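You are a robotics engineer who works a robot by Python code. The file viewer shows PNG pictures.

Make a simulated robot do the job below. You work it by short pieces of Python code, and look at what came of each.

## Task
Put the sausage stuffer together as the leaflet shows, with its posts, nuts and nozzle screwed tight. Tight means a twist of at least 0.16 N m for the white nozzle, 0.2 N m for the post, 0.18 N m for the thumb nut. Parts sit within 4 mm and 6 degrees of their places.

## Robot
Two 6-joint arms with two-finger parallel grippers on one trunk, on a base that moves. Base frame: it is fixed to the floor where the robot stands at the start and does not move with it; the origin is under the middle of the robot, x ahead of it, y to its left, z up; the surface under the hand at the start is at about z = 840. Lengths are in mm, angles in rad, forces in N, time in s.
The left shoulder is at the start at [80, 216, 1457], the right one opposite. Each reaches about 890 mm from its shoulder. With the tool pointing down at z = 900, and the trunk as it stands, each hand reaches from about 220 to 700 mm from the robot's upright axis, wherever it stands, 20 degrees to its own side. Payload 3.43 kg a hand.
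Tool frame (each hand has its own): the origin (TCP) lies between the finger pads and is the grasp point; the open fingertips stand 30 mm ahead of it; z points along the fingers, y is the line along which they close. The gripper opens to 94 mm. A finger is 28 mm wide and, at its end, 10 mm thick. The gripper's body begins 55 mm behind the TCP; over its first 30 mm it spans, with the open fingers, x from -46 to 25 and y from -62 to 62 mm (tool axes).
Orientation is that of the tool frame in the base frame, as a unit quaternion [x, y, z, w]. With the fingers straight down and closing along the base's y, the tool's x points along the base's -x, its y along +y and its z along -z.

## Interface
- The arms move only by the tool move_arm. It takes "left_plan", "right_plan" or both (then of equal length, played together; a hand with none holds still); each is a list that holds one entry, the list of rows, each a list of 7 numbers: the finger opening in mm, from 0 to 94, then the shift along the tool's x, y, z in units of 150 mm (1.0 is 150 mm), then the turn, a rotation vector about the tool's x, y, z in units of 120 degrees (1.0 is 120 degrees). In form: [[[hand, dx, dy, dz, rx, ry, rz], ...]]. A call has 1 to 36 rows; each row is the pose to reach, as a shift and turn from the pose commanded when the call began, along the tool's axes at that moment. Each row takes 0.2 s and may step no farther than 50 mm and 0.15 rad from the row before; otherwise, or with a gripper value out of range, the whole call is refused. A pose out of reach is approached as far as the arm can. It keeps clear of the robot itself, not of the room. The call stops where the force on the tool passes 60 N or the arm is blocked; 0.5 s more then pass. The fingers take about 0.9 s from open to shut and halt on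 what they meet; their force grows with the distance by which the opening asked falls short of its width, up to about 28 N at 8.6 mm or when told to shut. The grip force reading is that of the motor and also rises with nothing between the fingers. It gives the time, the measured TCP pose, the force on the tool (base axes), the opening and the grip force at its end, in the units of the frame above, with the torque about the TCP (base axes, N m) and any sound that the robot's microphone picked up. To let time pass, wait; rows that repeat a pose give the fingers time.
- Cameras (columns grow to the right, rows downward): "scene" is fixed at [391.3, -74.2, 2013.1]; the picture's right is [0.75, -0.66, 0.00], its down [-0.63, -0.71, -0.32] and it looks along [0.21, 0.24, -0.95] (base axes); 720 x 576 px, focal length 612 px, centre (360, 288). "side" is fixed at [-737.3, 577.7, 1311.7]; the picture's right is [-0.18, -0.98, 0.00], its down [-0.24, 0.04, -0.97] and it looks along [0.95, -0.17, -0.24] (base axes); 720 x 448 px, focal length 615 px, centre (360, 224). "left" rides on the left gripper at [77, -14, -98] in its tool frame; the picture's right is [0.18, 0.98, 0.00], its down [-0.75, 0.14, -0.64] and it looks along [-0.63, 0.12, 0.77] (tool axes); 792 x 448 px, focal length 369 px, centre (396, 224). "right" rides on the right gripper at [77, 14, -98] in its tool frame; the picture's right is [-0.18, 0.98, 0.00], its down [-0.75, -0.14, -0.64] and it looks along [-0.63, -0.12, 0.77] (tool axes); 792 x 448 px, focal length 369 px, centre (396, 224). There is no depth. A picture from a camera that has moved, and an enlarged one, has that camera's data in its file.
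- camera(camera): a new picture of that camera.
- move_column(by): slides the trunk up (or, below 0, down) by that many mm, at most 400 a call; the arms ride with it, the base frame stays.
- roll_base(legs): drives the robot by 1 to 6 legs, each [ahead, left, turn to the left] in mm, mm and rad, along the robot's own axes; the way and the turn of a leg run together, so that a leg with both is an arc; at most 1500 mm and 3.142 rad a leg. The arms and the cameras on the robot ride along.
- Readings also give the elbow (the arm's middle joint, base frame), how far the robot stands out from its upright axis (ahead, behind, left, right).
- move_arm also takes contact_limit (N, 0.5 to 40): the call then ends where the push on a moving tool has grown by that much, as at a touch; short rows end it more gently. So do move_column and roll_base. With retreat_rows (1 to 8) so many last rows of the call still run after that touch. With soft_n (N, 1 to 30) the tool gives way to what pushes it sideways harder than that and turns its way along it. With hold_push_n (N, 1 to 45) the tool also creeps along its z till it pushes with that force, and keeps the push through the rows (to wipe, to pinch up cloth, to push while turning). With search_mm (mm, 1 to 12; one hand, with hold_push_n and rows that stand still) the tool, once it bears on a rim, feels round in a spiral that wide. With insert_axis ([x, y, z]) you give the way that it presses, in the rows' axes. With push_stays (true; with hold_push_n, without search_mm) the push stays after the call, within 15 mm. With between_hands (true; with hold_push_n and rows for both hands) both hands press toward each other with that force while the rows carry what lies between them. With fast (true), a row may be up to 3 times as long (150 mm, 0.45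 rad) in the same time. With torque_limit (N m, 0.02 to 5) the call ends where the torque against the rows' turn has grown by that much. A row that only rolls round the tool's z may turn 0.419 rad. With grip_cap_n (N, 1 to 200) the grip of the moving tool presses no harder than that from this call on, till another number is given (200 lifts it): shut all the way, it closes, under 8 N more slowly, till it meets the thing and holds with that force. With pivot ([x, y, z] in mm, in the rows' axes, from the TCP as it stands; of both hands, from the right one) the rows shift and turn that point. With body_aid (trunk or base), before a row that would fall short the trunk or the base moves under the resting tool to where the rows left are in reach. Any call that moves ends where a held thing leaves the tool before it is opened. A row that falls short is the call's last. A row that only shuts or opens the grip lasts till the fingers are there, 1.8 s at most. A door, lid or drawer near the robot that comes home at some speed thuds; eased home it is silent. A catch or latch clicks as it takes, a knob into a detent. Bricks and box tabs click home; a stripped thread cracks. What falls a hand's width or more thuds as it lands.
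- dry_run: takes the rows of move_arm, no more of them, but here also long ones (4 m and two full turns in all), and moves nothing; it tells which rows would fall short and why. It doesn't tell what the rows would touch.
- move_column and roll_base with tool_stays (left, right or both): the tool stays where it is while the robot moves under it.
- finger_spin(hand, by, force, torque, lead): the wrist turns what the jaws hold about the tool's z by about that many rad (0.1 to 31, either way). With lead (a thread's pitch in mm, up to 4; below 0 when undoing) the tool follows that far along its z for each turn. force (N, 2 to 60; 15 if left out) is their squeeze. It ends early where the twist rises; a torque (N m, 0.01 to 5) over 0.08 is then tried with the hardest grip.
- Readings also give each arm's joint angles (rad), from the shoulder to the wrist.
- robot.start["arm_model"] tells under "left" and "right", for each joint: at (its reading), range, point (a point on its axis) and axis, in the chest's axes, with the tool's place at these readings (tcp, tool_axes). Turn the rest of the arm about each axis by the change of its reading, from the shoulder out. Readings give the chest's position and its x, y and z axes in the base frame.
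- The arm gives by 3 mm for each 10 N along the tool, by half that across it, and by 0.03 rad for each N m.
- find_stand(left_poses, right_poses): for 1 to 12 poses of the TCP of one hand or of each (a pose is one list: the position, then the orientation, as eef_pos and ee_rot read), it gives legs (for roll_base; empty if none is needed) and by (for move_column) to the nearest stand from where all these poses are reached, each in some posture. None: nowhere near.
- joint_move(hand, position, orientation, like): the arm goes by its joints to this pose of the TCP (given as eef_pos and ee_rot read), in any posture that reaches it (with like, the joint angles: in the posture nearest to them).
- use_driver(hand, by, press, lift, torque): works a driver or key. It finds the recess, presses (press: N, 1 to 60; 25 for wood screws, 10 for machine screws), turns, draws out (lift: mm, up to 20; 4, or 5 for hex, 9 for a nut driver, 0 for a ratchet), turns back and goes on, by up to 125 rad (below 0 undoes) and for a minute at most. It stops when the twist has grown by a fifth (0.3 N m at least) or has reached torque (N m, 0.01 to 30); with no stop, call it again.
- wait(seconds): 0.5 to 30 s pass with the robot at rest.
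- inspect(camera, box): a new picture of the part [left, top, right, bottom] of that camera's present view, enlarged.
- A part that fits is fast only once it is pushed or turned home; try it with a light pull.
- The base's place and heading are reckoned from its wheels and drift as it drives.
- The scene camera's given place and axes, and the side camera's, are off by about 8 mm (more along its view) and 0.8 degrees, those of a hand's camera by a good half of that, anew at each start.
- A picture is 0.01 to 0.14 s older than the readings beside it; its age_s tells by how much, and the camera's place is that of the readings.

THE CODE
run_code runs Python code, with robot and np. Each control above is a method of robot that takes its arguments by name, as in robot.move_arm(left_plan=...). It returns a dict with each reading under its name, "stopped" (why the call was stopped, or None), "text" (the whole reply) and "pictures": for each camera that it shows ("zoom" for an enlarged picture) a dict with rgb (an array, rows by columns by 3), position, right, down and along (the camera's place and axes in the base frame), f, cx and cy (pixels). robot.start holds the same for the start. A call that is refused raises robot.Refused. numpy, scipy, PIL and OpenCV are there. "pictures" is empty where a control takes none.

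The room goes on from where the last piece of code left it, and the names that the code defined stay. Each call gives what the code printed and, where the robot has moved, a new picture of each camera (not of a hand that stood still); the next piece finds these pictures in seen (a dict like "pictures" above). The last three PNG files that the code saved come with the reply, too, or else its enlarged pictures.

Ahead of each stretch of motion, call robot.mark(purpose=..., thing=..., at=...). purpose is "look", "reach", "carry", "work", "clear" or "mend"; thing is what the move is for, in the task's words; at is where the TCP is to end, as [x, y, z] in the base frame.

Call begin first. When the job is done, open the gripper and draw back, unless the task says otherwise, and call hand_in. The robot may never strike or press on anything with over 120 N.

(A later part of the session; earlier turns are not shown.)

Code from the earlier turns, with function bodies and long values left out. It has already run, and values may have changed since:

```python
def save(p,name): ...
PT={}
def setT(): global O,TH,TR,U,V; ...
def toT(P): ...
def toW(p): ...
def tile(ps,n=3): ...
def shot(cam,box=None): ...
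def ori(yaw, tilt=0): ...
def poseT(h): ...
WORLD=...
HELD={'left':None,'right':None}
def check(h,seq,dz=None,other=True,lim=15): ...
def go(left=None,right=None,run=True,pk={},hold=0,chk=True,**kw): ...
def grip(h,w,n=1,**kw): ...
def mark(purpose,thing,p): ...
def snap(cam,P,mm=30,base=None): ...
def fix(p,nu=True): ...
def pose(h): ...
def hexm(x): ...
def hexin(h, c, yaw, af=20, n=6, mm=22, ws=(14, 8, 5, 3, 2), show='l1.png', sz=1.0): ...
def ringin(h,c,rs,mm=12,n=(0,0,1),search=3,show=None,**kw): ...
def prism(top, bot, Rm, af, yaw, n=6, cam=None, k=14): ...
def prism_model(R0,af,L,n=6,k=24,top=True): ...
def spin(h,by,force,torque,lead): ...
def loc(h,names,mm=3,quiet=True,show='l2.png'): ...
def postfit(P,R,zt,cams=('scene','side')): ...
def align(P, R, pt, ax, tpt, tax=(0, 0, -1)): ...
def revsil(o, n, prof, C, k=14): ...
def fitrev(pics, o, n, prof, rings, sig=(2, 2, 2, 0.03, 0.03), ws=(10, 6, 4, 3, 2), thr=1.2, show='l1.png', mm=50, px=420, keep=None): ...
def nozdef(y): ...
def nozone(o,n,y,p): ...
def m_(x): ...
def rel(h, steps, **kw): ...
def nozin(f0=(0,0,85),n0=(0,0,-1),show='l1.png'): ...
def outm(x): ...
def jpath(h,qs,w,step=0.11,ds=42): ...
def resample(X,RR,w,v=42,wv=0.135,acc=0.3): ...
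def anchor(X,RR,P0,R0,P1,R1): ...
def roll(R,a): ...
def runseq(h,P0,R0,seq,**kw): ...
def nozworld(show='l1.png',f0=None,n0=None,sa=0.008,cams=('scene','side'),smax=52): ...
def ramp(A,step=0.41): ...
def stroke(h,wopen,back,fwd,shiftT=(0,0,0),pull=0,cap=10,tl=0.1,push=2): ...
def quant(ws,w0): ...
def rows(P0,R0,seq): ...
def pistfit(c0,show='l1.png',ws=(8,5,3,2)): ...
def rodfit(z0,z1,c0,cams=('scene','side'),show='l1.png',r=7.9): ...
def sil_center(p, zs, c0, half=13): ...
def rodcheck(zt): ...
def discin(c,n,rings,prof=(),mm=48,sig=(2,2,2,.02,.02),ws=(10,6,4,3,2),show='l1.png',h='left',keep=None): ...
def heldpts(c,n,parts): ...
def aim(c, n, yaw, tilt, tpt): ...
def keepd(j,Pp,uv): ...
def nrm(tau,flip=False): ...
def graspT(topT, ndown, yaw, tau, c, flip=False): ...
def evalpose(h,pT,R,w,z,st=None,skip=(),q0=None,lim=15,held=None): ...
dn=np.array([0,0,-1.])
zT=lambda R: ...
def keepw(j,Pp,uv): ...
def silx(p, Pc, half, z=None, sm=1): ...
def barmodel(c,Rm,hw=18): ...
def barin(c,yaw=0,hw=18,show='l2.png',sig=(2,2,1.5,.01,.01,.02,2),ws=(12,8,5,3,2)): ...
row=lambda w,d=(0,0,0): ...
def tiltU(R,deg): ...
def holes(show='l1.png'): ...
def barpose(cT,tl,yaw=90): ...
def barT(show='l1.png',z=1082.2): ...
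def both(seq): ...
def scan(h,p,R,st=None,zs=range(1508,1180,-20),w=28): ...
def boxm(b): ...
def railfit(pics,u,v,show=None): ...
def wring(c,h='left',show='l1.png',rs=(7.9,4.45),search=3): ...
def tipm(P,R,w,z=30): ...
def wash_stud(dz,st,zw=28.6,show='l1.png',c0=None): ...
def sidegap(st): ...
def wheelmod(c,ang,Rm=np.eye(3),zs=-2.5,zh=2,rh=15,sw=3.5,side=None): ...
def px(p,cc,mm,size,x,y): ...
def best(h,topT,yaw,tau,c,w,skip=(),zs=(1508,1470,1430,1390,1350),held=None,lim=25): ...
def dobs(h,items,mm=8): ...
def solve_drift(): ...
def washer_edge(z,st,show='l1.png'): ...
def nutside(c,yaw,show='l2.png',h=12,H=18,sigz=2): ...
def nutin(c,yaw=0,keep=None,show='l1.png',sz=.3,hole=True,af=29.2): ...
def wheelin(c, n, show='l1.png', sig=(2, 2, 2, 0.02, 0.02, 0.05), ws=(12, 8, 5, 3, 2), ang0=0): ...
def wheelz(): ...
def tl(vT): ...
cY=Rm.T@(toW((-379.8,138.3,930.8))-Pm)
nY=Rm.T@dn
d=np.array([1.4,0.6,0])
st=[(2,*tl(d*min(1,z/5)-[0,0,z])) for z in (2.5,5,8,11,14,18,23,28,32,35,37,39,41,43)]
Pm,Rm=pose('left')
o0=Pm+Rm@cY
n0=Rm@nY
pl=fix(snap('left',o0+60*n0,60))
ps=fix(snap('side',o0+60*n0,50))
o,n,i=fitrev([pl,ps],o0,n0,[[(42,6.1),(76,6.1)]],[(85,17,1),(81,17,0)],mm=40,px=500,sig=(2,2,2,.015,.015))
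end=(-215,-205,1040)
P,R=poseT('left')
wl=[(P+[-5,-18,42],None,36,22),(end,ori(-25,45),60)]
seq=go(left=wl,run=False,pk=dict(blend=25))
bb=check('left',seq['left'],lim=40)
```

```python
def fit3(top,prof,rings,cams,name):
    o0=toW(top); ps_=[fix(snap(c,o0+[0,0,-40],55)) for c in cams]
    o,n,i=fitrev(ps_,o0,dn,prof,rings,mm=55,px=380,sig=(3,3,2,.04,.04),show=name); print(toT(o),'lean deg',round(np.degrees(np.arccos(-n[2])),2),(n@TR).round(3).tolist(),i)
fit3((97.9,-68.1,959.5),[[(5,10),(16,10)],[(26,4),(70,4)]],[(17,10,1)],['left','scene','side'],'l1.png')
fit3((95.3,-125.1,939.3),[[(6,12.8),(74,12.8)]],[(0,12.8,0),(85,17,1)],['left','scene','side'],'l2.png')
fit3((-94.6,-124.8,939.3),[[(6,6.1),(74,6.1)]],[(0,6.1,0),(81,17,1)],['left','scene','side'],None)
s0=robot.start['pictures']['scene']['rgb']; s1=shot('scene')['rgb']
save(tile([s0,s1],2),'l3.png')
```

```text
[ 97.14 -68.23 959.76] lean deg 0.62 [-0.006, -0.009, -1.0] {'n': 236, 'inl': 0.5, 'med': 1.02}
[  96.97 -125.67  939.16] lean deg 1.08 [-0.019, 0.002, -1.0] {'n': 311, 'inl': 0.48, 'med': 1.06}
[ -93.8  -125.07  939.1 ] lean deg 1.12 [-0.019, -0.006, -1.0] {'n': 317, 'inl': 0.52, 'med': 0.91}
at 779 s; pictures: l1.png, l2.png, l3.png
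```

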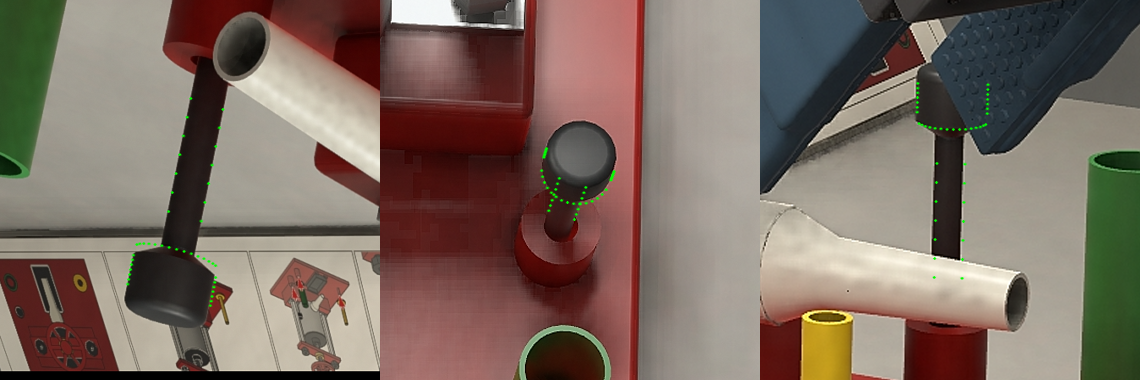

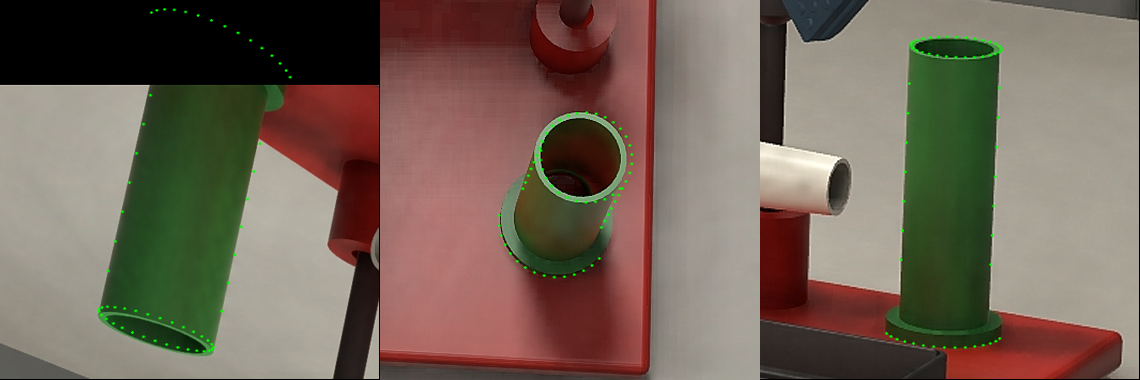

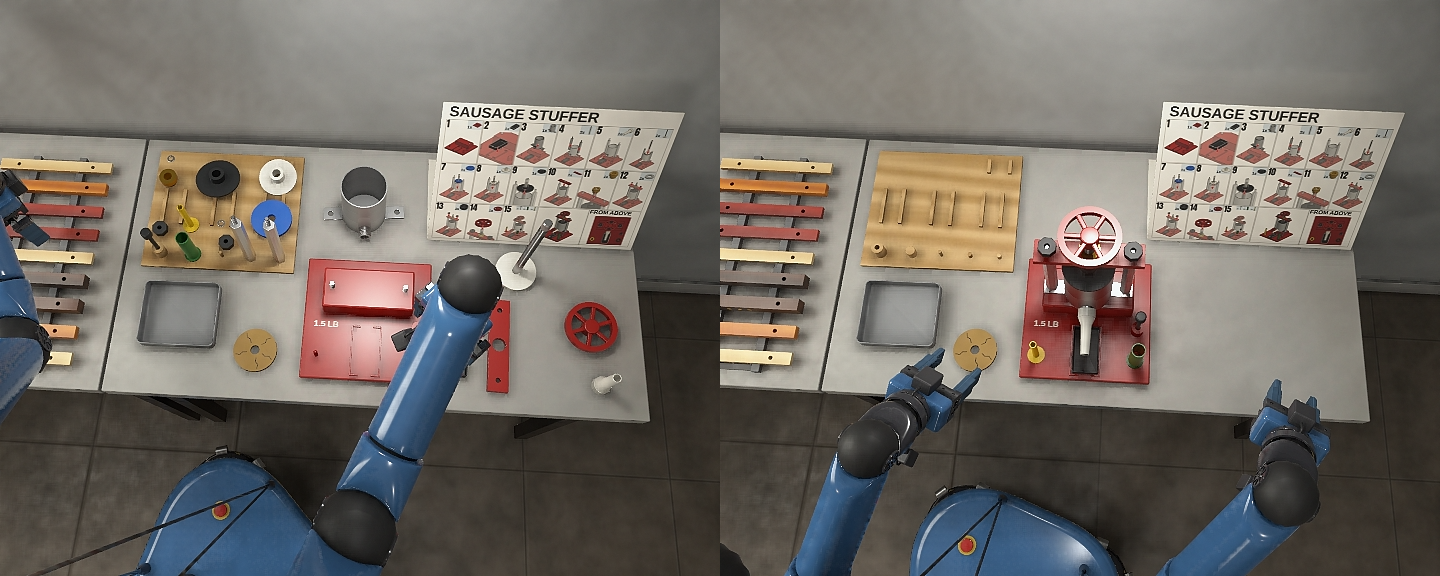

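Request:
hand_in()

```text
Handed in.
```

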